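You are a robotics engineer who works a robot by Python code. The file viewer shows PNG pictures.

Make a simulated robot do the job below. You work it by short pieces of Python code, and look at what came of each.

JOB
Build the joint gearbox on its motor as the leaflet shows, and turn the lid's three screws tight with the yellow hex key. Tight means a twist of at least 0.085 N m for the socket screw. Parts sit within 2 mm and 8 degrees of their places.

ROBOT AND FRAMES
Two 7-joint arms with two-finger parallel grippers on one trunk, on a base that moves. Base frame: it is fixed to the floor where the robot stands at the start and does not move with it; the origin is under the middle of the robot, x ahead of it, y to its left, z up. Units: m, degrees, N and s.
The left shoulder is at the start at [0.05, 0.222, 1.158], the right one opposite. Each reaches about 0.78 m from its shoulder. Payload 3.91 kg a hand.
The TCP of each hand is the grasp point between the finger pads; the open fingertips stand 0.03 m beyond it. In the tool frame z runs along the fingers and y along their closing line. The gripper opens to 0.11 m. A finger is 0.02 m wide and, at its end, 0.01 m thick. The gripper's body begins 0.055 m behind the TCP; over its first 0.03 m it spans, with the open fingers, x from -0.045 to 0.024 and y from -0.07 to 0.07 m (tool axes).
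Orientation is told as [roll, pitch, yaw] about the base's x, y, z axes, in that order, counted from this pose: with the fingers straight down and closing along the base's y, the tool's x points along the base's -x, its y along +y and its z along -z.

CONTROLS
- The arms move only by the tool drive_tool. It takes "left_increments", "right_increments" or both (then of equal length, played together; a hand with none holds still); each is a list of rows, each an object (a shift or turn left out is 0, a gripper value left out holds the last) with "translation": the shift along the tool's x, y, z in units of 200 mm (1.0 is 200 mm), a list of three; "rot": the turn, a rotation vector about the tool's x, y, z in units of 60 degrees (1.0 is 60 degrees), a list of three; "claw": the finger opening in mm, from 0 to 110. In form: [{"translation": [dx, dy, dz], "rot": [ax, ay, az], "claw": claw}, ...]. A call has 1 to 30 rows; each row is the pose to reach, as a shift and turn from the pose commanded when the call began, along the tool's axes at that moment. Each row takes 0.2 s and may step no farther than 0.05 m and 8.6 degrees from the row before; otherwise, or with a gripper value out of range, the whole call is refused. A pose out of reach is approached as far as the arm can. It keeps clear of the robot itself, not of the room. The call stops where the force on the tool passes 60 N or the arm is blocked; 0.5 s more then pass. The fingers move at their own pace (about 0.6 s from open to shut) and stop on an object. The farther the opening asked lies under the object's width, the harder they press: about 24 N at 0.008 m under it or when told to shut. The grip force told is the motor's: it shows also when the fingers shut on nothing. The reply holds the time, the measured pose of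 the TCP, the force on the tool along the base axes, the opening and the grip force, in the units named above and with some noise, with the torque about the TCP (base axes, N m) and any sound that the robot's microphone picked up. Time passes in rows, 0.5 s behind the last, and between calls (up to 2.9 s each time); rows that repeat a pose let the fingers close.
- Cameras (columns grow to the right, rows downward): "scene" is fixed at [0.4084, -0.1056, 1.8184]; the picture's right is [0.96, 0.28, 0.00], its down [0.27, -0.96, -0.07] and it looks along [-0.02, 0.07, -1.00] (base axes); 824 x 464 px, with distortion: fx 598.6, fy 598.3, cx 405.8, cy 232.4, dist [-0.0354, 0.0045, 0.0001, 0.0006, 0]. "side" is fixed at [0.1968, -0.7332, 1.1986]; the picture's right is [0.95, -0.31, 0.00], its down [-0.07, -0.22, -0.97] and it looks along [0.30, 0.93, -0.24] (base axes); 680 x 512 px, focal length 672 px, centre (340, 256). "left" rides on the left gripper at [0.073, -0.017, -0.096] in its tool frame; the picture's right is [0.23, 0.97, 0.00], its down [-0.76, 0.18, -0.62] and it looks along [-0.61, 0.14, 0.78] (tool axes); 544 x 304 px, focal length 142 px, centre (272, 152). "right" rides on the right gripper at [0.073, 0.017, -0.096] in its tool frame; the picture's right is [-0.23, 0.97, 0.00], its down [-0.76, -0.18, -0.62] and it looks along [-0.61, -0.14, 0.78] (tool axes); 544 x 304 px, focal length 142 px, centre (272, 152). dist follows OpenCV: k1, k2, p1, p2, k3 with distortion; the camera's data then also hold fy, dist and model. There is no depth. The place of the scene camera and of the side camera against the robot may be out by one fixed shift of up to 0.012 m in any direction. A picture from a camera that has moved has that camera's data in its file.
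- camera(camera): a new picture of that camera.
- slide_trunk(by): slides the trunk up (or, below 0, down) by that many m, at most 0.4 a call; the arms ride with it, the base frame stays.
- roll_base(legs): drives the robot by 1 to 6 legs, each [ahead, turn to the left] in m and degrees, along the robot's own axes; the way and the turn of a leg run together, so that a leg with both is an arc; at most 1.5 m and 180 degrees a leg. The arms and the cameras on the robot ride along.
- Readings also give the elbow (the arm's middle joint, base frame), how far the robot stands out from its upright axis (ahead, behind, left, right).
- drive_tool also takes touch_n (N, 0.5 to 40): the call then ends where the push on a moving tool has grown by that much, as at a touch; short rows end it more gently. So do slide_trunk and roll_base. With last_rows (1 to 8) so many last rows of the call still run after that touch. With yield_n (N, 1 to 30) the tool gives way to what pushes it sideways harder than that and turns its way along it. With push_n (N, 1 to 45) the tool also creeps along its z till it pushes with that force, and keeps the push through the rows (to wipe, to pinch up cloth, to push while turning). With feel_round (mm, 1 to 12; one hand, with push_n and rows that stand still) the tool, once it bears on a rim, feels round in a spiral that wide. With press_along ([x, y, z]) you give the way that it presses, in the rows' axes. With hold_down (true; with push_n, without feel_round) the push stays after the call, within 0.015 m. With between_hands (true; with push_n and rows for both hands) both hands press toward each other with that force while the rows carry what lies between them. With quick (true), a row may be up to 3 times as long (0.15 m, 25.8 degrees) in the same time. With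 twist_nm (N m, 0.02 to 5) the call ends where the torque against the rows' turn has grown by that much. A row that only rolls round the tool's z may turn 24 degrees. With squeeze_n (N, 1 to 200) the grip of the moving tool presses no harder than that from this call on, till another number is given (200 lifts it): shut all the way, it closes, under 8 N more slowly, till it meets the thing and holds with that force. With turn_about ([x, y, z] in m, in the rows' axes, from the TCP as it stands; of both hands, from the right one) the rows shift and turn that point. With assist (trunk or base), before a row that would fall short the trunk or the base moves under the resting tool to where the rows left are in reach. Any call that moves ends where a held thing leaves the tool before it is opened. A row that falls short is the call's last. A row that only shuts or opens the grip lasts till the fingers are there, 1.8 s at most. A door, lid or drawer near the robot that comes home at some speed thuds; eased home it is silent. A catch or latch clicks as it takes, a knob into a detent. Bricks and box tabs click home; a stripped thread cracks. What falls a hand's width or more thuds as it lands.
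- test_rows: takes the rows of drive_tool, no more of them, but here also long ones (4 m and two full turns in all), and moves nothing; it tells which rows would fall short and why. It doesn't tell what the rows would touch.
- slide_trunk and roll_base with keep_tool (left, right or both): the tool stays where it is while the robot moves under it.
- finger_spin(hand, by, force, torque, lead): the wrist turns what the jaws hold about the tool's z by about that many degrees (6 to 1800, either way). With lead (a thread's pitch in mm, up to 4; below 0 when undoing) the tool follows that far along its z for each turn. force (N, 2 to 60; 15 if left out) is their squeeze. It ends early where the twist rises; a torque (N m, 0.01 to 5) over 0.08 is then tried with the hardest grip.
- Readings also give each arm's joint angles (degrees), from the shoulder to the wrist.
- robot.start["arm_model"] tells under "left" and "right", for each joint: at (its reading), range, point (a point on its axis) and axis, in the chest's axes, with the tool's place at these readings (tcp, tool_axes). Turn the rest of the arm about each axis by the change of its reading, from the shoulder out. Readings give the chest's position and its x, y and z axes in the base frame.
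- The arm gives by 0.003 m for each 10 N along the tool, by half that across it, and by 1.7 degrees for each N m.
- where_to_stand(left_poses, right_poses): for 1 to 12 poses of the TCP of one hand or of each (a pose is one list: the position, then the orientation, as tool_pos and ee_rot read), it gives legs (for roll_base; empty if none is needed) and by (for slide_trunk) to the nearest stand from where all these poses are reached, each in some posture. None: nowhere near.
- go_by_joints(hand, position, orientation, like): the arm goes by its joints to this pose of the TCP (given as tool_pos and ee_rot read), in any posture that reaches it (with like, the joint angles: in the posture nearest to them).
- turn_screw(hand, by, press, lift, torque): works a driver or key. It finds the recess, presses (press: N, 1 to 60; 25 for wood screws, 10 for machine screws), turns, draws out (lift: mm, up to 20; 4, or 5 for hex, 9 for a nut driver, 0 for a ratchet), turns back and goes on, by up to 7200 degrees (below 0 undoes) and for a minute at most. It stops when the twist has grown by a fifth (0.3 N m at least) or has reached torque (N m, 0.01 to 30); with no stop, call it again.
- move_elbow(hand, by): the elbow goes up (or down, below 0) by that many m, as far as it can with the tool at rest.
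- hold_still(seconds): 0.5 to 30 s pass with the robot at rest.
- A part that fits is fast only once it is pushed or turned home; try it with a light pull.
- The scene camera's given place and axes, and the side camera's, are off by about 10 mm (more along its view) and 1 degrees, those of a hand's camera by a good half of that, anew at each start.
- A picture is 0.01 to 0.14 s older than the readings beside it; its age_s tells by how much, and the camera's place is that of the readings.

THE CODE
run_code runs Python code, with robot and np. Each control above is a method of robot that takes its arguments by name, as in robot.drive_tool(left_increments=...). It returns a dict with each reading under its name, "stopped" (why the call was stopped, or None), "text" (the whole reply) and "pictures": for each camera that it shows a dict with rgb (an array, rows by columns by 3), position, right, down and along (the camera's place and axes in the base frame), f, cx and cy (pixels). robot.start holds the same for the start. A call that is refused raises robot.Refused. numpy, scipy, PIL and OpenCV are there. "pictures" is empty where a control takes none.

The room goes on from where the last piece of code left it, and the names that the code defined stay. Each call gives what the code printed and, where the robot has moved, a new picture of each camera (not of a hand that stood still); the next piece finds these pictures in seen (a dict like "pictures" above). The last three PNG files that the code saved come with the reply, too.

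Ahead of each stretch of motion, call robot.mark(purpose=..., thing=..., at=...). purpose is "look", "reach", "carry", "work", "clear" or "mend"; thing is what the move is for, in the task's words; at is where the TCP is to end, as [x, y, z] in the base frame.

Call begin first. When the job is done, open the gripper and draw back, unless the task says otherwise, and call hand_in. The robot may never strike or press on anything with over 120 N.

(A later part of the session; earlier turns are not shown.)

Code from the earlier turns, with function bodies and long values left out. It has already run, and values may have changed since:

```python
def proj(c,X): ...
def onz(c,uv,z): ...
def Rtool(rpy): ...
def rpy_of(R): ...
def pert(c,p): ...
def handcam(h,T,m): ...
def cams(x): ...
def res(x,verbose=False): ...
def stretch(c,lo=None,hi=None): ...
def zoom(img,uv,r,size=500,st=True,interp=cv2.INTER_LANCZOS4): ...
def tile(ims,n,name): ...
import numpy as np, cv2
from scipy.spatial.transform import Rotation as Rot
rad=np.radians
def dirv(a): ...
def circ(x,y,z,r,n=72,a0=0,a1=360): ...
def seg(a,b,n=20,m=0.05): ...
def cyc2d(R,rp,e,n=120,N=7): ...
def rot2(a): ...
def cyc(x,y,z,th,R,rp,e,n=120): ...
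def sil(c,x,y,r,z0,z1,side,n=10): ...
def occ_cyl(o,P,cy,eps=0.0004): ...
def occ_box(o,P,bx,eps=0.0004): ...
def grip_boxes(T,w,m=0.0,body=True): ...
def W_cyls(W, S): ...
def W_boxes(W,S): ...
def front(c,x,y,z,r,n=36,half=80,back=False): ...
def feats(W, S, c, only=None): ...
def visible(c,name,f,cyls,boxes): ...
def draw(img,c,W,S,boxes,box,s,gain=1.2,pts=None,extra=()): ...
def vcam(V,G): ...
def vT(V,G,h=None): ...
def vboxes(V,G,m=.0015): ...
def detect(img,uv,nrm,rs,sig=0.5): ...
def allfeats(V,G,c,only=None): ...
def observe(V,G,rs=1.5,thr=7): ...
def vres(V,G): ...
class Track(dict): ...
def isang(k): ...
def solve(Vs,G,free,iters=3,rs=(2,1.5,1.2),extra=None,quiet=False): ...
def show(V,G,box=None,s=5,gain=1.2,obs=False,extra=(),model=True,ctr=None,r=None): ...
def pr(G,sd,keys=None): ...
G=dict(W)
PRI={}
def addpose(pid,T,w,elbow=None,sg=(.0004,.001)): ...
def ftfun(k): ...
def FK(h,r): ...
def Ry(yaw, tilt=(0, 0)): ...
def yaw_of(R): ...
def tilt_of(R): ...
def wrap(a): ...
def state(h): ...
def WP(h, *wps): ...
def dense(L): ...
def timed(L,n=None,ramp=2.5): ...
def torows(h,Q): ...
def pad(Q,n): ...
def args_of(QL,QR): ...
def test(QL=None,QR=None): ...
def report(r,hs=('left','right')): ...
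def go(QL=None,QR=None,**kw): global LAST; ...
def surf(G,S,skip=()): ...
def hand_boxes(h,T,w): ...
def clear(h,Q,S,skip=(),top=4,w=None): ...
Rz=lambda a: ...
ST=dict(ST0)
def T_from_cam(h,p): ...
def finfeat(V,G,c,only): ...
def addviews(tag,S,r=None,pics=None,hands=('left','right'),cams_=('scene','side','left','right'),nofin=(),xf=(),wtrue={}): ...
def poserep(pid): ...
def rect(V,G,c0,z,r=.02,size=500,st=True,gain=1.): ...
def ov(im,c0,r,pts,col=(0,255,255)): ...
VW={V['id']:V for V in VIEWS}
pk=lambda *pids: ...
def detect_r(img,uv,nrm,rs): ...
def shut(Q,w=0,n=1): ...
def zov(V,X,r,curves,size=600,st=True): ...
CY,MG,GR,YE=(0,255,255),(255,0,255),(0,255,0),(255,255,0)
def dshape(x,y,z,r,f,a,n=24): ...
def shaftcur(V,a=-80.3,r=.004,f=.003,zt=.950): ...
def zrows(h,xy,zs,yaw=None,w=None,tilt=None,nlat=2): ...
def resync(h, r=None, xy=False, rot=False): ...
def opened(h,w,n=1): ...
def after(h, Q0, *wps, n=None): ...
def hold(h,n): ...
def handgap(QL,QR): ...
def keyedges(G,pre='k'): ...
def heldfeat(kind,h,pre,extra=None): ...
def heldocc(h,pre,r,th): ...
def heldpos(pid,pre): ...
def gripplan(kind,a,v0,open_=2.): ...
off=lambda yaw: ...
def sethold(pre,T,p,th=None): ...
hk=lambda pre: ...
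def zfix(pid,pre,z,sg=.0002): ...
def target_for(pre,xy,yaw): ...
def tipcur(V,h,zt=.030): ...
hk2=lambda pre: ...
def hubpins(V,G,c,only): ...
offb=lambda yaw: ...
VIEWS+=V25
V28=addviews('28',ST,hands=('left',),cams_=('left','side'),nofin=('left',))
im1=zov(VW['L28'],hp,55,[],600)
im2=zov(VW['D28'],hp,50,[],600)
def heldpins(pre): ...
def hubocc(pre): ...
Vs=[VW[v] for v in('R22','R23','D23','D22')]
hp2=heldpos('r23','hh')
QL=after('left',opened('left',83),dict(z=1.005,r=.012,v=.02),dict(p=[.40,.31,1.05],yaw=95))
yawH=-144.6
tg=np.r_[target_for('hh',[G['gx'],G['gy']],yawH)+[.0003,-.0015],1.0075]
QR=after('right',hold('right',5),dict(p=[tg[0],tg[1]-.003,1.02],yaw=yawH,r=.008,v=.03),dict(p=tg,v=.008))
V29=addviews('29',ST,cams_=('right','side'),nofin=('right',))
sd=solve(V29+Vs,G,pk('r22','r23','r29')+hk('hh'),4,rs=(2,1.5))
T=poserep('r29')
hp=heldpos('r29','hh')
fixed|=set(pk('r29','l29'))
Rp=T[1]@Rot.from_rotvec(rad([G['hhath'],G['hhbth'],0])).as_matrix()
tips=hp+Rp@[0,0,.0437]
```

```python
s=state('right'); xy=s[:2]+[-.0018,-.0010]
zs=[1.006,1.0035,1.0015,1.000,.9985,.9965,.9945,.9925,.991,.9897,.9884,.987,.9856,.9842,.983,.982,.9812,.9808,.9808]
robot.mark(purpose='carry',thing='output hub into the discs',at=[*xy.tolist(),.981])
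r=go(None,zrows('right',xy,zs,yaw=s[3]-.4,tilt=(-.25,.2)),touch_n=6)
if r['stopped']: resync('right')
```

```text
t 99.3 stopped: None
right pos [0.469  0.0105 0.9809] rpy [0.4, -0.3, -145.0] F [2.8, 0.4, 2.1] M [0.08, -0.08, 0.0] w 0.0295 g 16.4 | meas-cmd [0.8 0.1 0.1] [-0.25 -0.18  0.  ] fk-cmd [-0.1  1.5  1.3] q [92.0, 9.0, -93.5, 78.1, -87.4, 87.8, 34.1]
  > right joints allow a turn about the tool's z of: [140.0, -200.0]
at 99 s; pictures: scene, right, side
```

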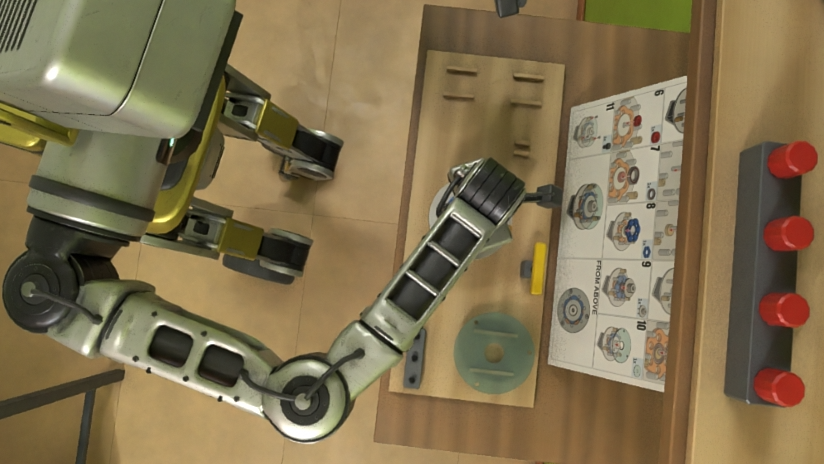

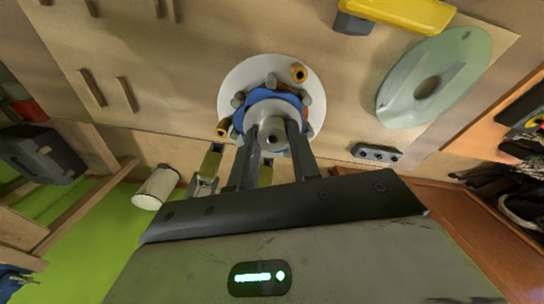

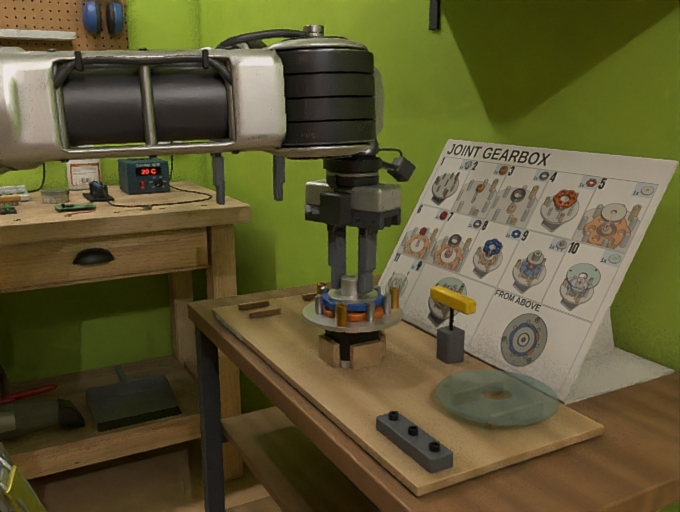

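```python
V30=addviews('30',ST,hands=('right',),cams_=('right','side','scene'),nofin=('right',))
for V in V30[1:]: V['xf']=[heldfeat('hub','right','hh')]; V['xo']=[hubocc('hh')]; V['S']['washer']=None
VW['R30']['skip']=('orange','blue_h','blue_k'); VW['D30']['skip']=('orange_k','orange_h','orange_t','blue_h','blue_k')
sd=solve([VW['R30'],VW['D30']],G,pk('r30'),4,rs=(3,2,1.5)); T=poserep('r30'); hp=heldpos('r30','hh'); print(hp); fixed|=set(pk('r30'))
G.update(hub1x=hp[0],hub1y=hp[1],hub1z=hp[2])
def blob(V,X,r=4.5,dark=None):
    c=vcam(V,G); u=proj(c,np.array(X,float)); img=np.asarray(V['img'],np.float32)
    for it in range(3):
        a=np.arange(-r*1.6,r*1.6+.01,.25); gx_,gy_=np.meshgrid(a,a); rr=np.hypot(gx_,gy_)
        p=cv2.remap(img,(u[0]+gx_-.5).astype(np.float32),(u[1]+gy_-.5).astype(np.float32),cv2.INTER_CUBIC)
        f=p[...,0]/(p[...,1]+5) if dark is None else -p.mean(2)
        ring=(rr>r*1.05)&(rr<r*1.35); bg=np.median(f[ring]); w=np.clip(f-bg,0,None)*(rr<r); w=np.clip(w-.3*w.max(),0,None)
        u=u+[(w*gx_).sum()/w.sum(),(w*gy_).sum()/w.sum()]
    return u
lc_=np.array([G['lid0x'],G['lid0y']]); zl=G['lid0z']-.0018; ims=[]
for v in('S0','S30','R21','R23','R29','R7'):
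    out=[]
    for k in range(3):
        X=[*(lc_+.055*dirv(15.5+120*k)),zl]; c=vcam(VW[v],G); u=proj(c,np.array(X))
        if not(6<u[0]<VW[v]['img'].shape[1]-6 and 6<u[1]<VW[v]['img'].shape[0]-6): out.append(None); continue
        sc_=np.linalg.norm(proj(c,np.array(X)+[.001,0,0])-u)+np.linalg.norm(proj(c,np.array(X)+[0,.001,0])-u)
        q=onz(c,blob(VW[v],X,max(2.6,sc_*1.8)),zl)[:2]-lc_; out.append((round(np.linalg.norm(q)*1e3,1),round(np.degrees(np.arctan2(q[1],q[0]))%120,2)))
    print(v,[None if o is None else tuple(map(float,o)) for o in out])
cur=np.vstack([circ(*(lc_+.055*dirv(15.5+120*k)),0,.0028,12)[0] for k in range(3)]+[circ(*lc_,0,.0155,40)[0]])
tile([zov(VW['R30'],hp-[0,0,.02],55,[],640),zov(VW['D30'],hp-[0,0,.025],50,[],640)]+[ov(rect(VW[v],G,lc_,zl,.068,640),lc_,.068,cur) for v in('S30','R7')],2,'a.png')
```

```text
it 0 [('R30', 698, 0.62), ('D30', 941, 0.44)]
it 1 [('R30', 703, 0.53), ('D30', 922, 0.39)]
it 2 [('R30', 692, 0.53), ('D30', 894, 0.37)]
it 3 [('R30', 691, 0.53), ('D30', 894, 0.37)]
r30 vis [469.6  12.4 981.5] yaw -144.98 tilt [-0.53  0.28] |read [-0.6 -1.9 -0.6] [ 0.03 -0.27 -0.02] |cam [-1.5 -2.3  0.5] [ 0.04 -0.13 -0.05] |fk [-1.4 -0.6  0.6] [ 0.05 -0.08 -0.15] |cmd [-1.3 -2.1 -0.7] [ 0.28 -0.08 -0.02]
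[0.47004605 0.01260192 0.96693747]
S0 [(55.0, 16.76), (54.6, 17.59), (55.1, 17.08)]
S30 [(55.0, 16.54), (54.7, 17.47), (55.1, 17.15)]
R21 [None, (54.9, 17.43), (55.2, 16.97)]
R23 [None, (54.4, 17.38), (55.1, 16.52)]
R29 [(54.6, 17.18), (55.0, 16.71), (66.9, 14.96)]
R7 [(55.3, 16.86), (55.1, 16.61), (55.2, 16.75)]
at 99 s; pictures: a.png
```

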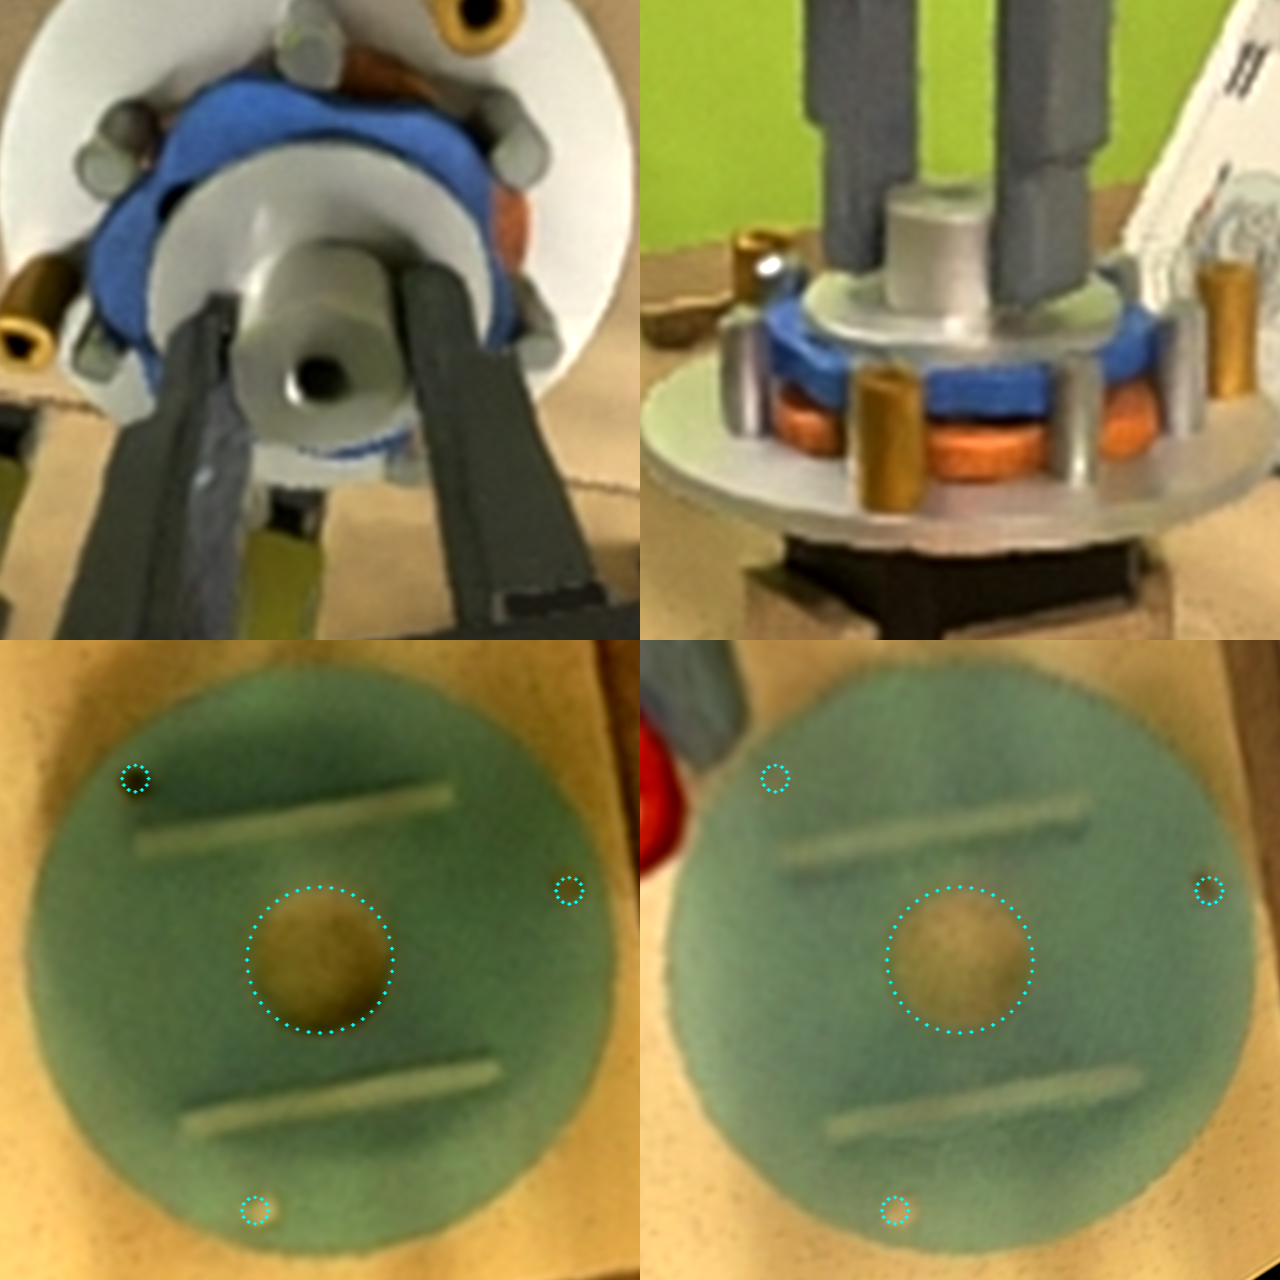

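```python
ST['hub']='hub1'; ST['washer']=None; G['lid0th']=17.0
pv=lc_+.0376*dirv(180); pc=np.r_[pv+[0,-.0012],.920]
QR=after('right',opened('right',38),dict(z=1.018,r=.012,v=.02),dict(p=[pc[0]-.003,pc[1]+.006,1.0],yaw=-90,w=62,r=.03),dict(p=pc,v=.025))
print(len(QR),clear('right',QR,ST,('hubb',)))
robot.mark(purpose='reach',thing='lid (after letting go of the hub)',at=pc.tolist())
r=go(None,QR)
```

```text
15 [('hubf', 4.2, 'row', 0, 'box', 3), ('lid', 10.3, 'row', 14, 'box', 0), ('pin0', 26.1, 'row', 2, 'box', 0), ('shaft', 31.6, 'row', 2, 'box', 3)]
t 103.3 stopped: None
right pos [ 0.5283 -0.1741  0.9214] rpy [-0.2, -0.3, -90.2] F [0.1, 0.1, 0.4] M [-0.02, 0.04, -0.02] w 0.0618 g 0.0 | meas-cmd [ 0.6 -0.4  1.4] [-0.05  0.   -0.2 ] fk-cmd [0.8 0.6 3. ] q [85.0, 31.5, -94.0, 76.1, -92.6, 82.9, -44.9]
  > right joints allow a turn about the tool's z of: [210.0, -120.0]
at 103 s; pictures: scene, right, side
```

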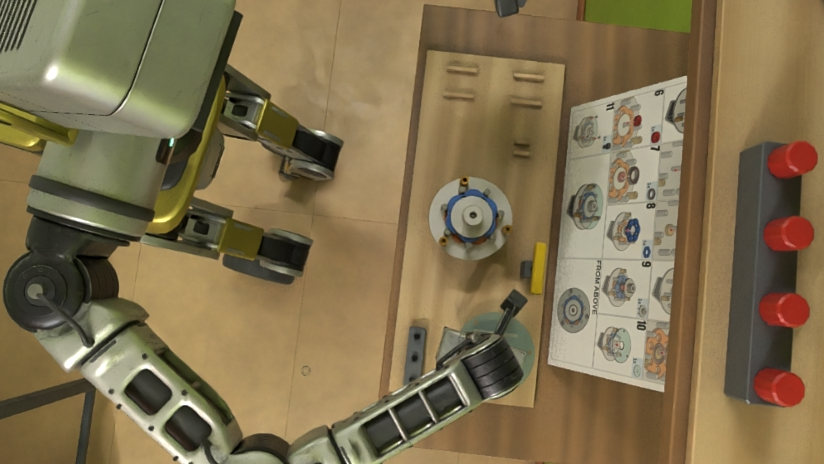

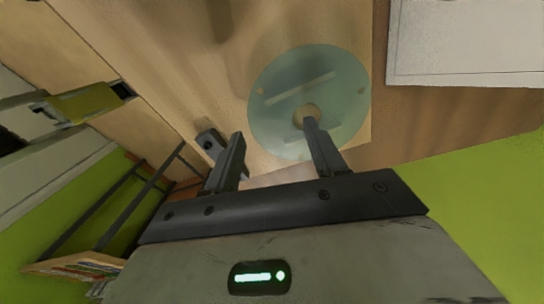

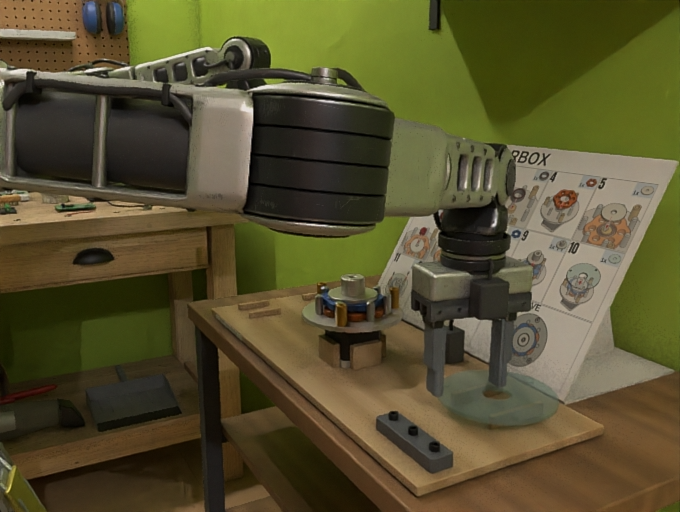

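```python
V31=addviews('31',ST,hands=('right',)); VIEWS+=V31
for v in('S31','D31'): VW[v]['skip']=('orange_k','orange_h','orange_t','blue_h','blue_k')
sd=solve([VW['R31']],G,pk('r31'),4,rs=(3,2,1.5))
fixed-={'sth'}; fixed|={'lid0th'}
free=[k for k in G if k not in fixed]
sd=solve(VIEWS,G,free,2,rs=(1.5,1.3)); pr(G,sd,'gx gy gth sth Rs zp zb zs hub1x hub1y hub1z Rb lid0x lid0y lid0z tl rl Rl fin_z'.split())
T=poserep('r31'); lc_=np.array([G['lid0x'],G['lid0y']])
g=np.array([G['gx'],G['gy'],.945]); tp=T[0]+[.005,0,-.035]
tile([cv2.resize(show(VW['S31'],G,ctr=g,r=45,s=8,gain=1.2),(700,700)),cv2.resize(show(VW['R31'],G,ctr=[*lc_,.879],r=75,s=5,gain=1.3),(700,700)),zov(VW['D31'],tp,50,tipcur(VW['D31'],'right')+[(circ(*lc_,G['lid0z'],G['Rl'],90)[0],GR),(circ(*lc_,G['lid0z']-G['tl'],G['Rl'],90)[0],MG)],700),zov(VW['D31'],g,50,[],700)],2,'a.png')
```

```text
it 0 [('R31', 298, 0.37)]
it 1 [('R31', 299, 0.34)]
it 2 [('R31', 295, 0.33)]
it 3 [('R31', 295, 0.33)]
it 0 [('D21', 813, 0.33), ('R21', 707, 0.49), ('L23', 634, 0.46), ('S25', 652, 0.4), ('L25', 729, 0.36), ('S31', 687, 0.3), ('D31', 856, 0.36), ('R31', 295, 0.33)]
it 1 [('D21', 800, 0.32), ('R21', 693, 0.48), ('L23', 624, 0.47), ('S25', 652, 0.41), ('L25', 726, 0.35), ('S31', 684, 0.31), ('D31', 845, 0.35), ('R31', 294, 0.32)]
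gx=470.43(0.08) gy=13.77(0.09) gth=-80.10(0.05) sth=76.98(0.03) Rs=54.90(0.07) zp=922.64(0.10) zb=860.52(0.14) zs=947.08(0.09) hub1x=470.23(0.10) hub1y=13.19(0.11) hub1z=966.63(0.14) Rb=14.66(0.03) lid0x=565.48(0.21) lid0y=-172.06(0.26) lid0z=879.41(0.12) tl=3.75(0.06) rl=14.48(0.07) Rl=62.88(0.08) fin_z=28.92(0.21)
r31 vis [ 528.5 -171.9  922.6] yaw -90.14 tilt [-0.35  0.16] |read [-0.2 -2.2 -1.2] [ 0.05  0.04 -0.06] |cam [ 1.8 -1.3 -0.4] [ 0.    0.01 -0.24] |fk [-0.1 -1.2  0.4] [ 0.1   0.07 -0.05] |cmd [-0.9 -1.8 -2.6] [0.1  0.04 0.14]
at 103 s; pictures: a.png
```

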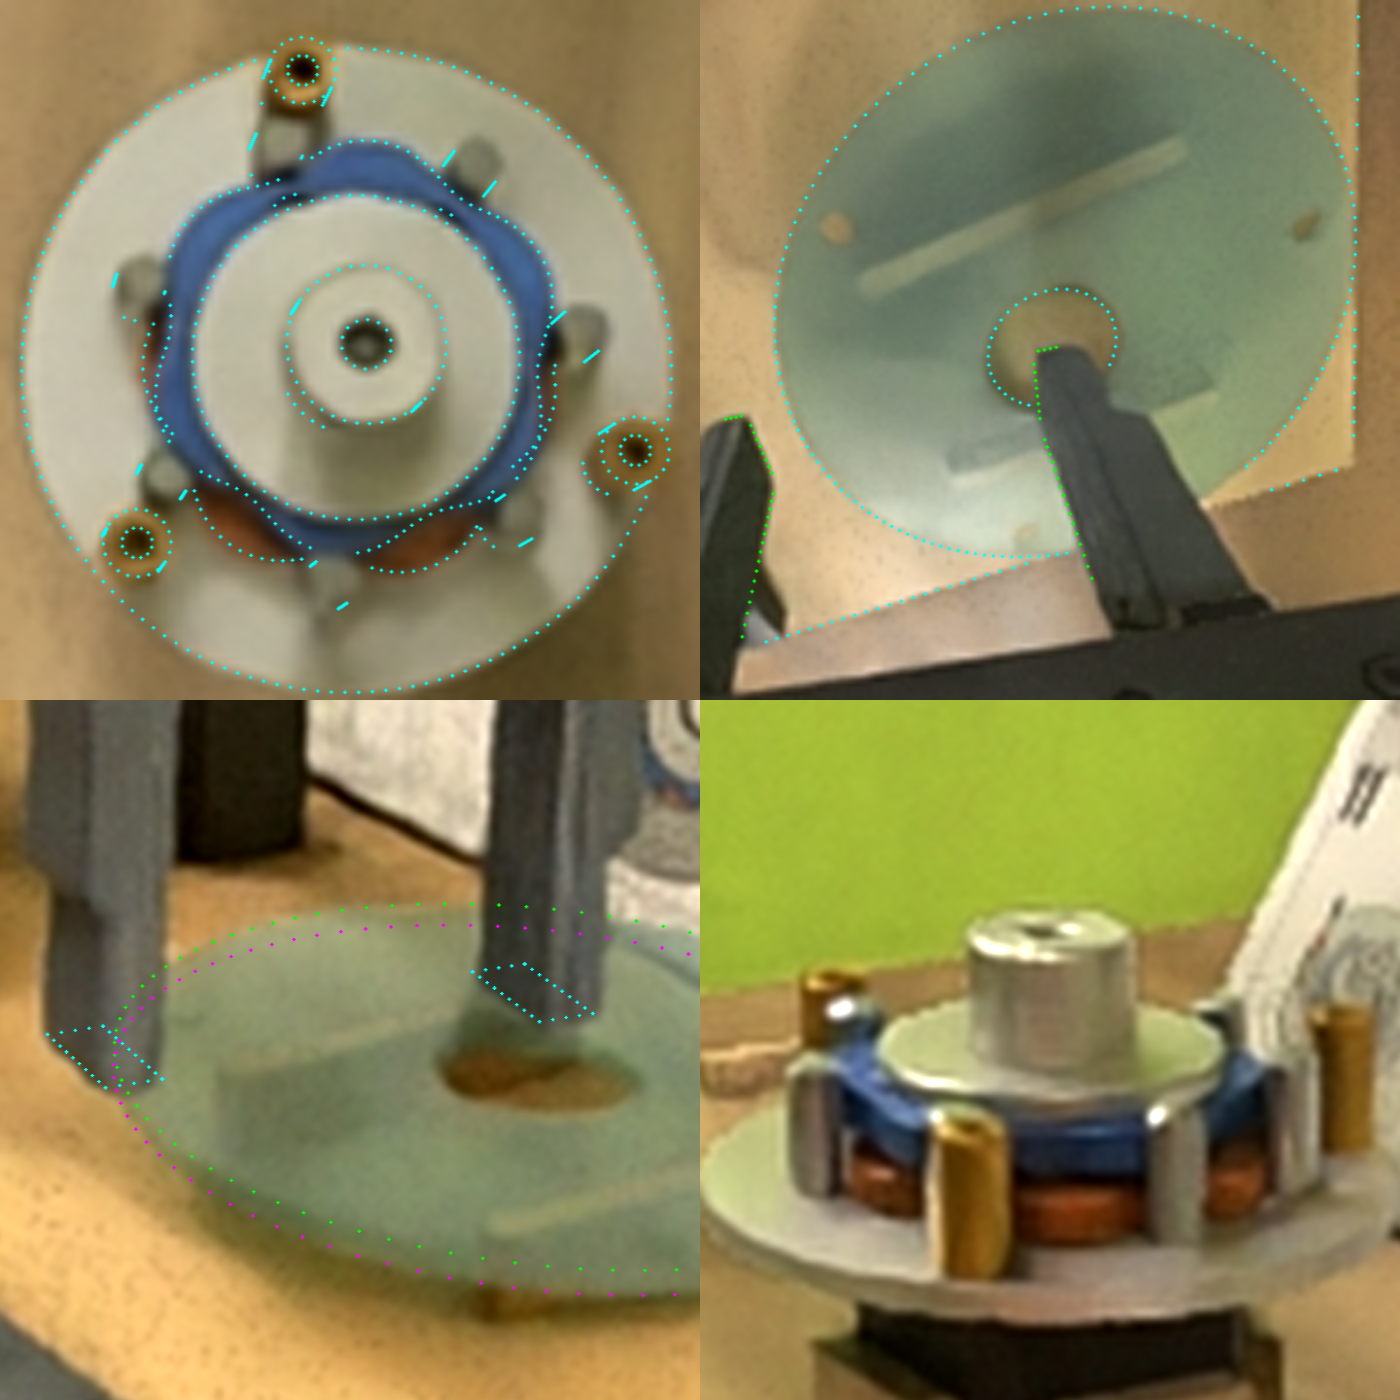

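```python
s=state('right'); pc=np.r_[s[:2]+[-.0005,-.0001],.9066]
robot.mark(purpose='reach',thing='lid',at=pc.tolist())
r=go(None,timed(WP('right',dict(p=pc,w=58,v=.006)),4))
pp={**robot.camera(camera='right')['pictures'],**robot.camera(camera='side')['pictures']}
V32=addviews('32',ST,hands=('right',),cams_=('right','side'),pics=pp)
sd=solve([VW['R32']],G,pk('r32'),4,rs=(3,2,1.5)); T=poserep('r32'); fixed|=set(pk('r32'))
tp=T[0]+[.005,0,-.03]
tile([cv2.resize(show(VW['R32'],G,ctr=tp+[.02,0,0],r=75,s=5,gain=1.3),(700,700)),zov(VW['D32'],tp,45,tipcur(VW['D32'],'right')+[(circ(*lc_,G['lid0z'],G['Rl'],90)[0],GR),(circ(*lc_,G['lid0z']-G['tl'],G['Rl'],90)[0],MG)],700)],2,'a.png')
```

```text
t 104.5 stopped: None
right pos [ 0.5281 -0.1742  0.9063] rpy [-0.2, -0.3, -90.2] F [-0.1, -1.3, 0.8] M [0.01, -0.02, -0.01] w 0.0585 g 0.1 | meas-cmd [ 0.9 -0.4 -0.3] [-0.05  0.   -0.2 ] fk-cmd [0.1 0.6 0.4] q [83.4, 31.3, -94.5, 75.7, -93.6, 81.3, -44.8]
  > right joints allow a turn about the tool's z of: [220.0, -120.0]
it 0 [('R32', 242, 0.48)]
it 1 [('R32', 266, 0.5)]
it 2 [('R32', 265, 0.5)]
it 3 [('R32', 265, 0.5)]
r32 vis [ 527.3 -171.7  906.3] yaw -90.18 tilt [-0.31  0.11] |read [ 0.8 -2.5 -0. ] [ 0.01  0.09 -0.02] |cam [ 0.9 -3.4 -0.3] [-0.03  0.09 -0.11] |fk [-0.1 -1.5  0.7] [ 0.03  0.12 -0.12] |cmd [-0.1 -2.1  0.3] [0.06 0.09 0.18]
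at 105 s; pictures: scene, right, side, a.png
```

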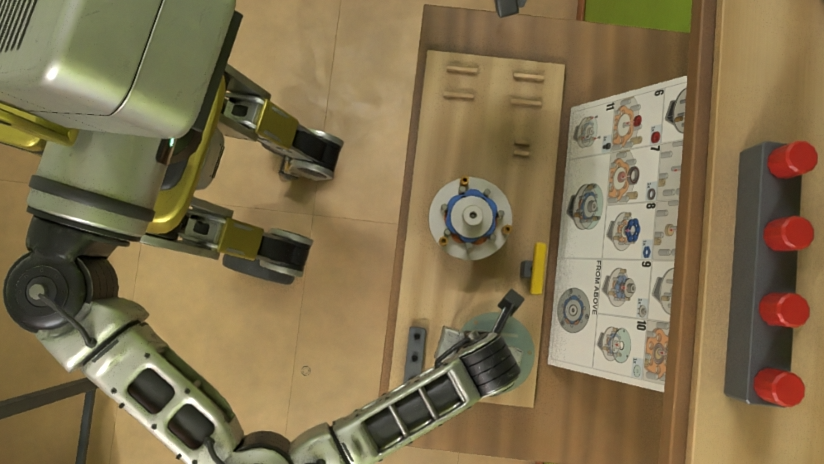

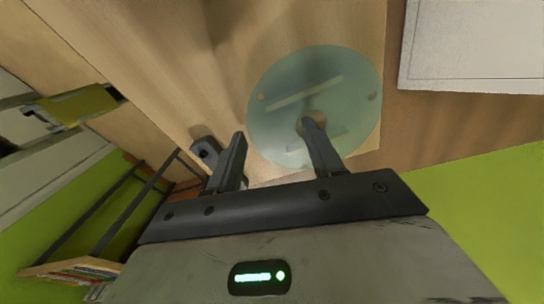

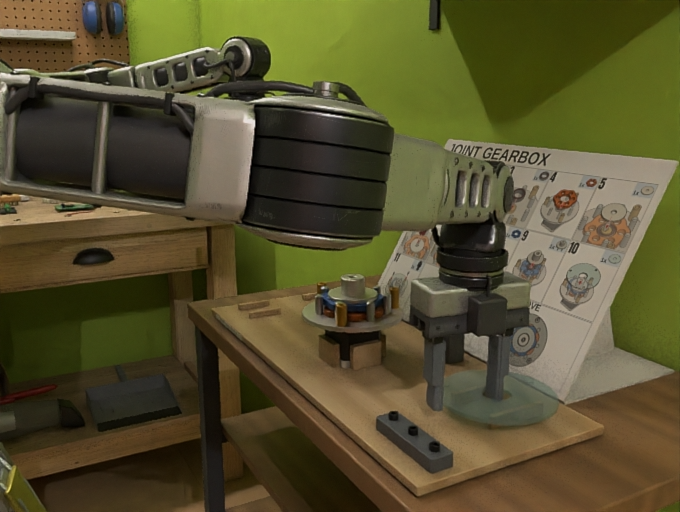

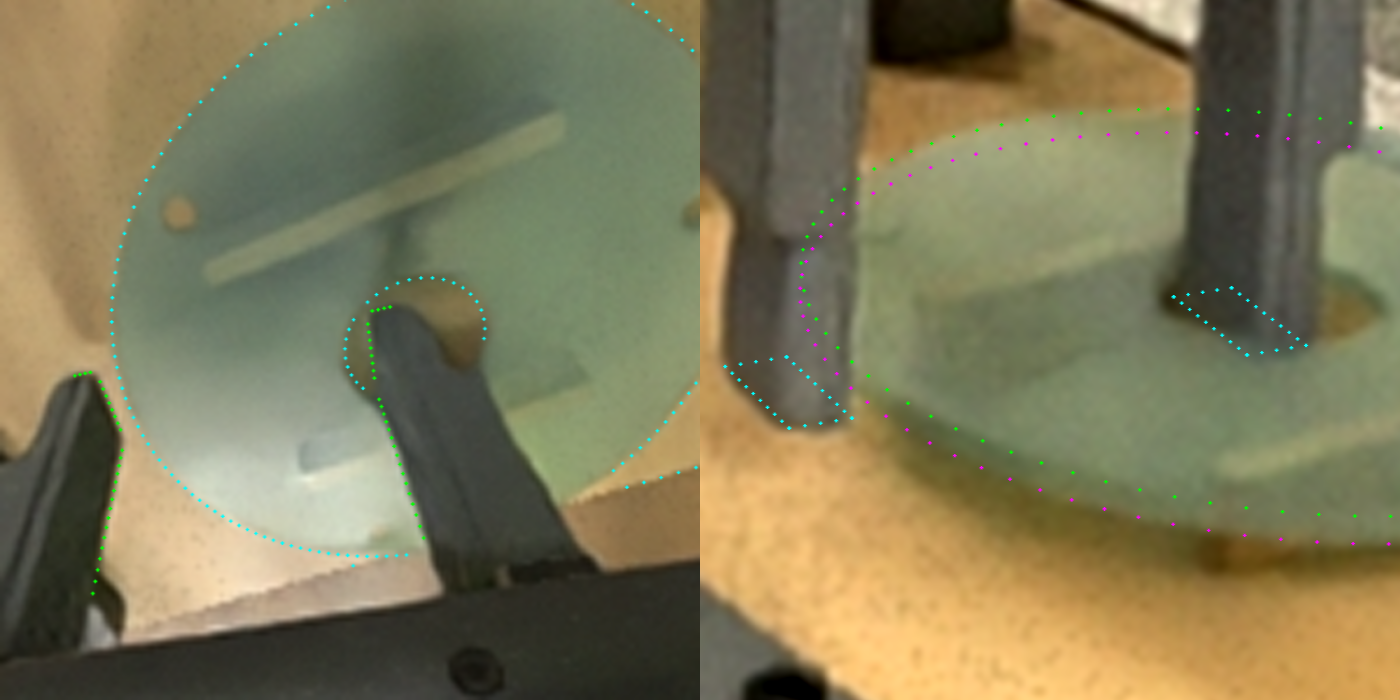

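```python
q=state('right'); q[:3]+=[.0005,-.0003,.0012]
robot.mark(purpose='reach',thing='lid',at=q[:3].tolist())
r=go(None,shut(np.array([q,q]),30),squeeze_n=20)
```

```text
t 105.6 stopped: None
right pos [ 0.5265 -0.1746  0.9076] rpy [-0.1, -0.3, -90.2] F [-0.3, 0.3, 0.8] M [-0.01, 0.02, 0.01] w 0.0504 g 18.2 | meas-cmd [-1.2 -0.5 -0.2] [-0.05 -0.1  -0.2 ] fk-cmd [-0.6  1.1  0.1] q [83.5, 31.3, -94.5, 75.8, -93.6, 81.4, -44.7]
  > right joints allow a turn about the tool's z of: [220.0, -120.0]
at 106 s; pictures: scene, right, side
```

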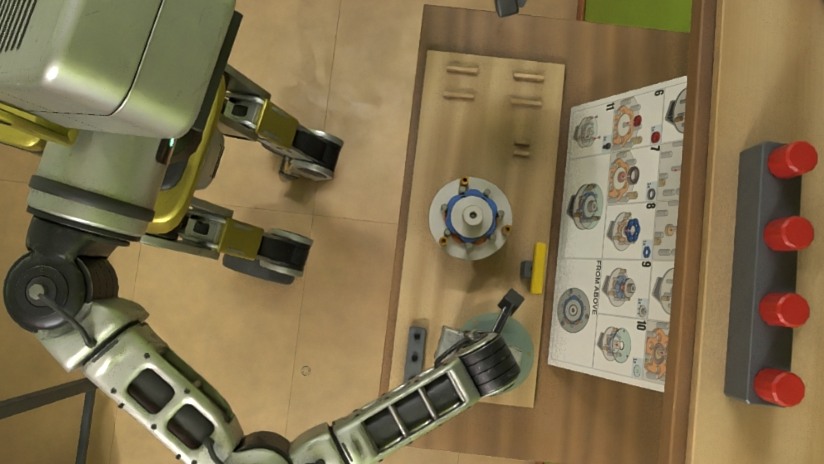

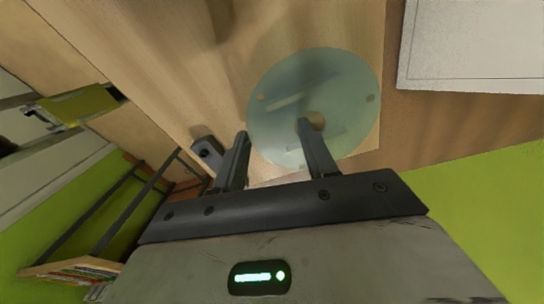

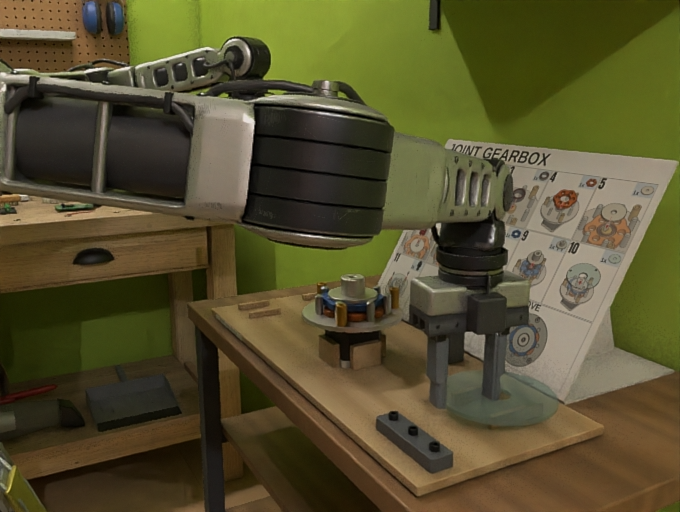

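```python
def heldlid(pre):
    def f(V,G,c,only):
        t,R=vT(V,G,'right'); Rp=Rot.from_rotvec(rad([G[pre+'ath'],G[pre+'bth'],0])).as_matrix()@np.diag([1.,-1,-1]); o=np.array([G[pre+'x'],G[pre+'y'],G[pre+'z']])
        F={pre+'_t':circ(0,0,0,G['Rl'],150),pre+'_b':circ(0,0,-G['tl'],G['Rl'],150),pre+'_h':circ(0,0,-G['tl']/2,G['rl'],40)}
        return {n:(t+(o+v[0]@Rp.T)@R.T,v[1]@Rp.T@R.T,pre) for n,v in F.items() if only is None or n in only}
    return f
def lidholes(V,pre):
    t,R=vT(V,G,'right'); Rp=Rot.from_rotvec(rad([G[pre+'ath'],G[pre+'bth'],0])).as_matrix()@np.diag([1.,-1,-1]); o=np.array([G[pre+'x'],G[pre+'y'],G[pre+'z']])
    return np.array([t+R@(o+Rp@[*(.055*dirv(G[pre+'th']+120*k)),-G['tl']/2]) for k in range(3)])
ST['lid']=None
V33=addviews('33',ST,hands=('right',),cams_=('right','side'),nofin=('right',))
sd=solve([VW['R33']],G,pk('r33'),3,rs=(3,2,1.5)); T=vT(VW['R33'],G)
sethold('hl',T,[*lc_,G['lid0z']],G['lid0th'])
for V in V33: V['xf']=[heldlid('hl')]; V['xo']=[heldocc('right','hl',.0625,.004)]
VW['D33']['skip']=('orange_k','orange_h','orange_t','blue_h','blue_k')
sd=solve(V33,G,pk('r33')+hk2('hl'),4,rs=(2,1.5),extra=zfix('r33','hl',G['lid0z'],.0003)); pr(G,sd,hk2('hl')); T=poserep('r33'); hp=heldpos('r33','hl'); print(hp)
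fixed|=set(pk('r33'))|set(hk('hl'))
c=vcam(VW['R33'],G); an=[]
for X in lidholes(VW['R33'],'hl')[:2]:
    q=onz(c,blob(VW['R33'],X,5),X[2])[:2]-hp[:2]; an.append(np.degrees(np.arctan2(q[1],q[0]))%120); print(np.linalg.norm(q),an[-1])
G['hlth']=np.mean(an+[17.0])-180-yaw_of(T[1])
soa=G['gth']+G['sth']; yawP=-110+wrap((soa-180-G['hlth']+110)*3)/3; print(soa,yawP)
assert abs(yawP+110)<2 and abs(G['hlz']-.028)<.0015
tg=np.r_[target_for('hl',[G['hub1x'],G['hub1y']],yawP)+[-.001,-.002],1.0065]
QR=timed(WP('right',dict(z=1.018,r=.02,v=.025),dict(p=[tg[0]+.001,tg[1]-.003,1.017],yaw=yawP,r=.012,v=.027),dict(p=tg,v=.008)))
print([ (round(float(q[2]-.032),3), round(float(q[1]),3)) for q in QR])
robot.mark(purpose='carry',thing='lid over the hub onto the posts',at=tg.tolist())
r=go(None,QR)
```

```text
it 0 [('R33', 81, 0.27)]
it 1 [('R33', 78, 0.34)]
it 2 [('R33', 78, 0.32)]
it 0 [('D33', 715, 0.36), ('R33', 177, 0.33)]
it 1 [('D33', 705, 0.35), ('R33', 202, 0.4)]
it 2 [('D33', 705, 0.35), ('R33', 207, 0.37)]
it 3 [('D33', 705, 0.35), ('R33', 207, 0.37)]
hlx=-1.33(0.06) hly=37.33(0.08) hlz=28.16(0.10) hlath=0.07(0.12) hlbth=0.35(0.12)
r33 vis [ 526.9 -171.5  907.7] yaw -90.13 tilt [-0.24 -0.04] |read [-0.4 -3.1 -0.1] [-0.06  0.14 -0.07] |cam [ 2.  -1.9 -1.4] [ 0.04  0.1  -0.2 ] |fk [ 0.2 -1.6  0.2] [-0.1   0.25 -0.16] |cmd [ 0.8 -2.6  0.1] [-0.01  0.24  0.13]
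[ 0.56427518 -0.17304267  0.87958588]
0.05489914986842191 15.918961951297888
0.05484946093187116 16.048012635091936
-3.1260079119426365 -109.58236986475659
[(0.881, -0.174), (0.895, -0.174), (0.918, -0.174), (0.943, -0.174), (0.967, -0.174), (0.985, -0.162), (0.986, -0.139), (0.986, -0.115), (0.986, -0.091), (0.985, -0.068), (0.985, -0.044), (0.985, -0.02), (0.985, 0.003), (0.981, 0.021), (0.976, 0.025), (0.974, 0.025)]
t 109.1 stopped: None
right pos [0.4327 0.0257 1.0057] rpy [-0.2, -0.3, -109.6] F [-0.6, 0.6, -0.8] M [0.04, 0.02, -0.03] w 0.0503 g 17.5 | meas-cmd [-1.8  0.7 -0.8] [ 0.03  0.09 -0.02] fk-cmd [ 0.2 -0.4 -0.4] q [93.4, 9.0, -90.5, 85.1, -86.5, 90.6, 5.8]
  > right joints allow a turn about the tool's z of: [170.0, -170.0]
at 109 s; pictures: scene, right, side
```

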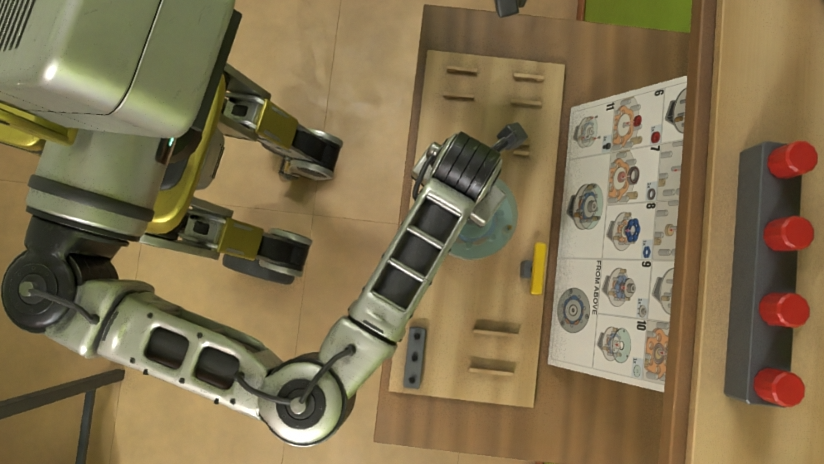

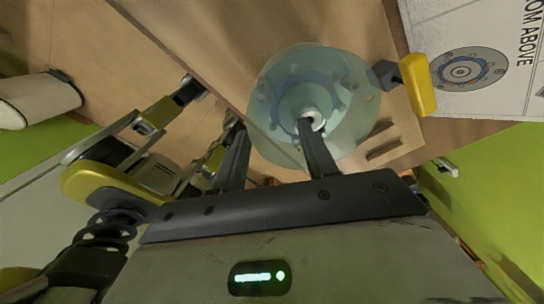

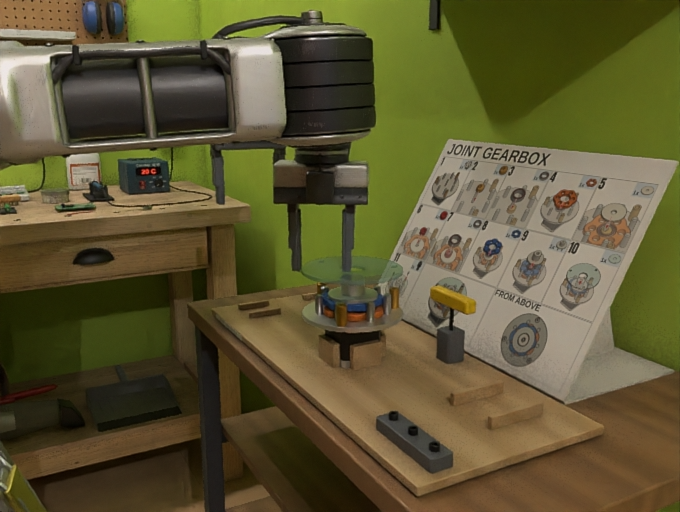

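```python
V34=addviews('34',ST,hands=('right',),nofin=('right',))
for k in('x','y','z','th','ath','bth'): G['hm'+k]=G['hl'+k]
PRI['hmath']=PRI['hmbth']=(0,1.); PRI['hmz']=(G['hlz'],.0005)
for V in V34: V['xf']=[heldlid('hm')]; V['skip']=('orange','blue_h','blue_k','blue_b')
VW['R34']['skip']+=('pin',)
# the scene view: the arm's occluder is too generous, so allow the lid's free arc by hand
def scenelid(V,G,c):
    F=heldlid('hm')(V,G,c,None)['hm_t']; P_=F[0]; ctr_=P_.mean(0); a=np.degrees(np.arctan2(*(P_-ctr_)[:,1::-1].T))
    if 'sl' not in V:
        idx=np.where((a>-85)&(a<35))[0]; uv=proj(c,P_[idx]); tg_=proj(c,P_[idx]+1e-4*F[1][idx])-uv; tg_/=np.linalg.norm(tg_,axis=1)[:,None]; nr=np.stack([tg_[:,1],-tg_[:,0]],-1)
        m,s_=detect(np.asarray(V['img'],np.float32),uv,nr,1.5); V['sl']=(idx,m,nr)
    idx,m,nr=V['sl']; return ((proj(c,P_[idx])-m)*nr).sum(1)/.5
sd=solve([VW['R34'],VW['D34']],G,pk('r34')+hk2('hm'),5,rs=(3,2,1.5)); pr(G,sd,hk2('hm')); T=poserep('r34'); hp=heldpos('r34','hm'); print(hp,G['hub1x'],G['hub1y'])
VW['S34']['pts']=[scenelid]
sd=solve(V34,G,pk('r34')+hk2('hm'),3,rs=(1.5,)); pr(G,sd,hk2('hm')); T=poserep('r34'); hp=heldpos('r34','hm'); print(hp)
Rp=T[1]@Rot.from_rotvec(rad([G['hmath'],G['hmbth'],0])).as_matrix(); print('tilt',tilt_of(Rp))
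fixed|=set(pk('r34'))|set(hk('hm'))
LH=lidholes(VW['R34'],'hm'); print(LH,(G['hmth']+180+yaw_of(T[1]))%120-120)
cur=[circ(*X,.003,12)[0] for X in LH]
tile([cv2.resize(show(VW['R34'],G,ctr=hp-[0,0,.01],r=75,s=5,gain=1.3,extra=cur),(750,750)),cv2.resize(show(VW['D34'],G,ctr=hp-[0,0,.025],r=60,s=6,gain=1.5,extra=cur),(750,750)),zov(VW['R34'],hp-[0,0,.01],75,[],750),cv2.resize(show(VW['S34'],G,ctr=hp,r=50,s=7,gain=1.3,extra=cur),(750,750))],2,'a.png')
```

```text
it 0 [('R34', 583, 0.47), ('D34', 954, 0.51)]
it 1 [('R34', 606, 0.44), ('D34', 934, 0.42)]
it 2 [('R34', 603, 0.42), ('D34', 919, 0.39)]
it 3 [('R34', 601, 0.43), ('D34', 921, 0.39)]
it 4 [('R34', 599, 0.42), ('D34', 921, 0.39)]
hmx=-1.35(0.06) hmy=37.34(0.07) hmz=28.00(0.08) hmath=0.01(0.09) hmbth=0.73(0.09)
r34 vis [ 434.7   27.1 1006.4] yaw -109.64 tilt [-0.32  0.38] |read [-2.  -1.4 -0.7] [ 0.1  -0.09  0.04] |cam [ 0.4 -2.1 -0.7] [ 0.07 -0.04 -0.02] |fk [-0.  -2.5 -0.4] [ 0.08 -0.15 -0.07] |cmd [-0.2 -2.1  0.1] [ 0.07 -0.18  0.05]
[0.4692417  0.01312998 0.97827079] 0.47022660372068587 0.013190073967418193
it 0 [('S34', 252, 0.2), ('D34', 920, 0.39), ('R34', 599, 0.43)]
it 1 [('S34', 252, 0.2), ('D34', 921, 0.39), ('R34', 599, 0.43)]
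it 2 [('S34', 252, 0.2), ('D34', 920, 0.39), ('R34', 599, 0.42)]
hmx=-1.33(0.06) hmy=37.33(0.06) hmz=28.00(0.08) hmath=0.01(0.09) hmbth=0.74(0.09)
r34 vis [ 434.7   27.1 1006.4] yaw -109.64 tilt [-0.33  0.38] |read [-2.  -1.4 -0.7] [ 0.11 -0.09  0.04] |cam [ 0.3 -2.2 -0.7] [ 0.08 -0.04 -0.02] |fk [-0.  -2.5 -0.4] [ 0.08 -0.15 -0.07] |cmd [-0.2 -2.2  0.1] [ 0.08 -0.18  0.05]
[0.46924186 0.01316778 0.9782764 ]
tilt [0.37729688 0.13802848]
[[ 0.52415239  0.01012806  0.97625031]
 [ 0.44442379  0.06226312  0.9767857 ]
 [ 0.43913586 -0.03285082  0.97617209]] -3.1799680617968136
at 109 s; pictures: a.png
```

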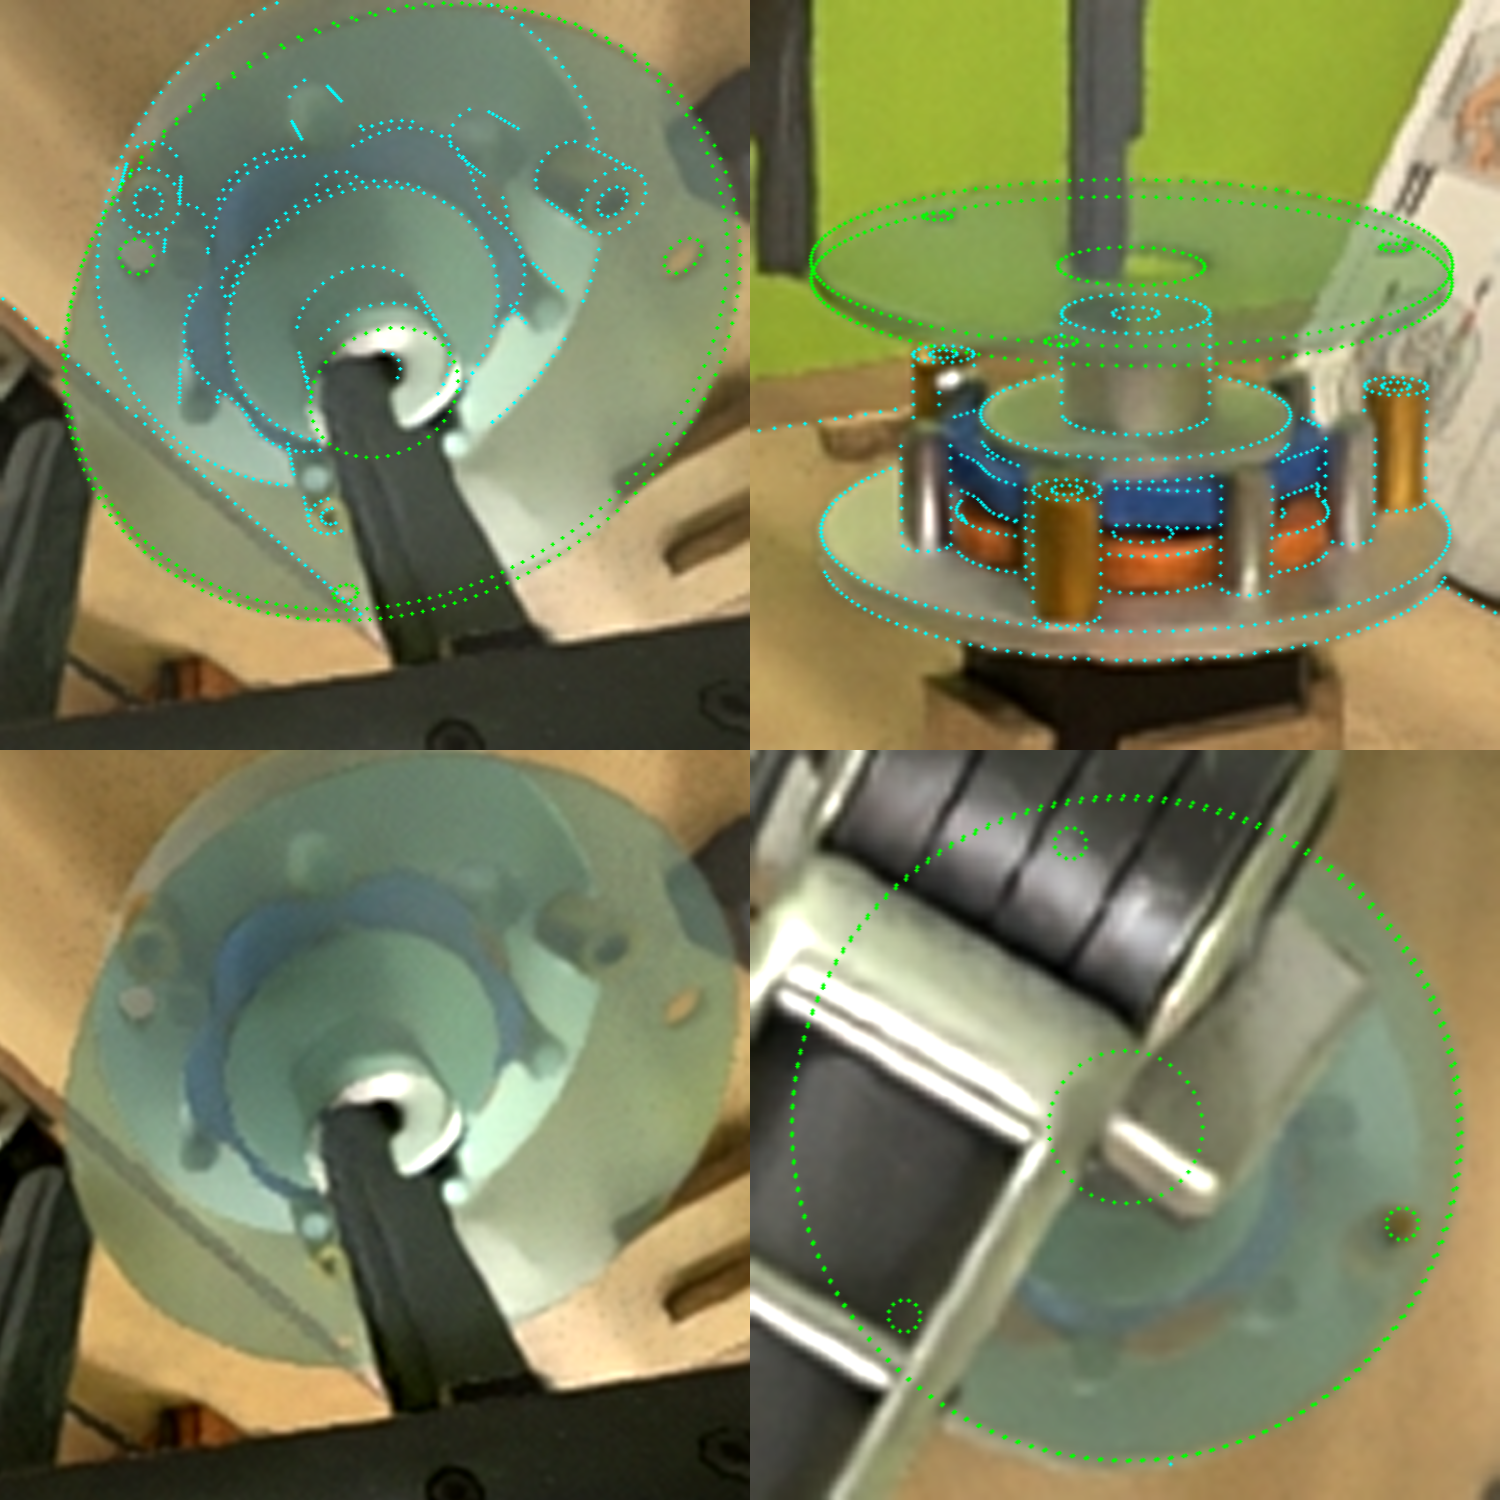

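```python
s=state('right'); xy=s[:2]+[.0010,.0002]
zs=[1.005,1.003,1.0013,1.000,.999,.9982,.9975,.997,.9966,.9964,.9964]
robot.mark(purpose='carry',thing='lid over the hub onto the posts',at=[*xy.tolist(),.9968])
r=go(None,zrows('right',xy,zs),touch_n=4)
if r['stopped']: resync('right')
```

```text
t 111.5 stopped: stopped in row 10 (right hand): the force on the tool changed by as much as was asked; the commanded pose now lies on the row's line, as far along as the tool got
right pos [0.436  0.0257 0.9984] rpy [0.0, -0.2, -109.7] F [0.7, -0.5, 1.1] M [0.0, 0.02, 0.02] w 0.0503 g 17.5 | meas-cmd [0.5 0.5 2. ] [ 0.06 -0.13 -0.12] fk-cmd [-0.4  0.6  1.7] q [92.7, 8.7, -91.1, 84.9, -87.3, 89.9, 5.8]
  > right joints allow a turn about the tool's z of: [170.0, -170.0]
  > stopped in row 10 (right hand): the force on the tool changed by as much as was asked; the commanded pose now lies on the row's line, as far along as the tool got
at 112 s; pictures: scene, right, side
```

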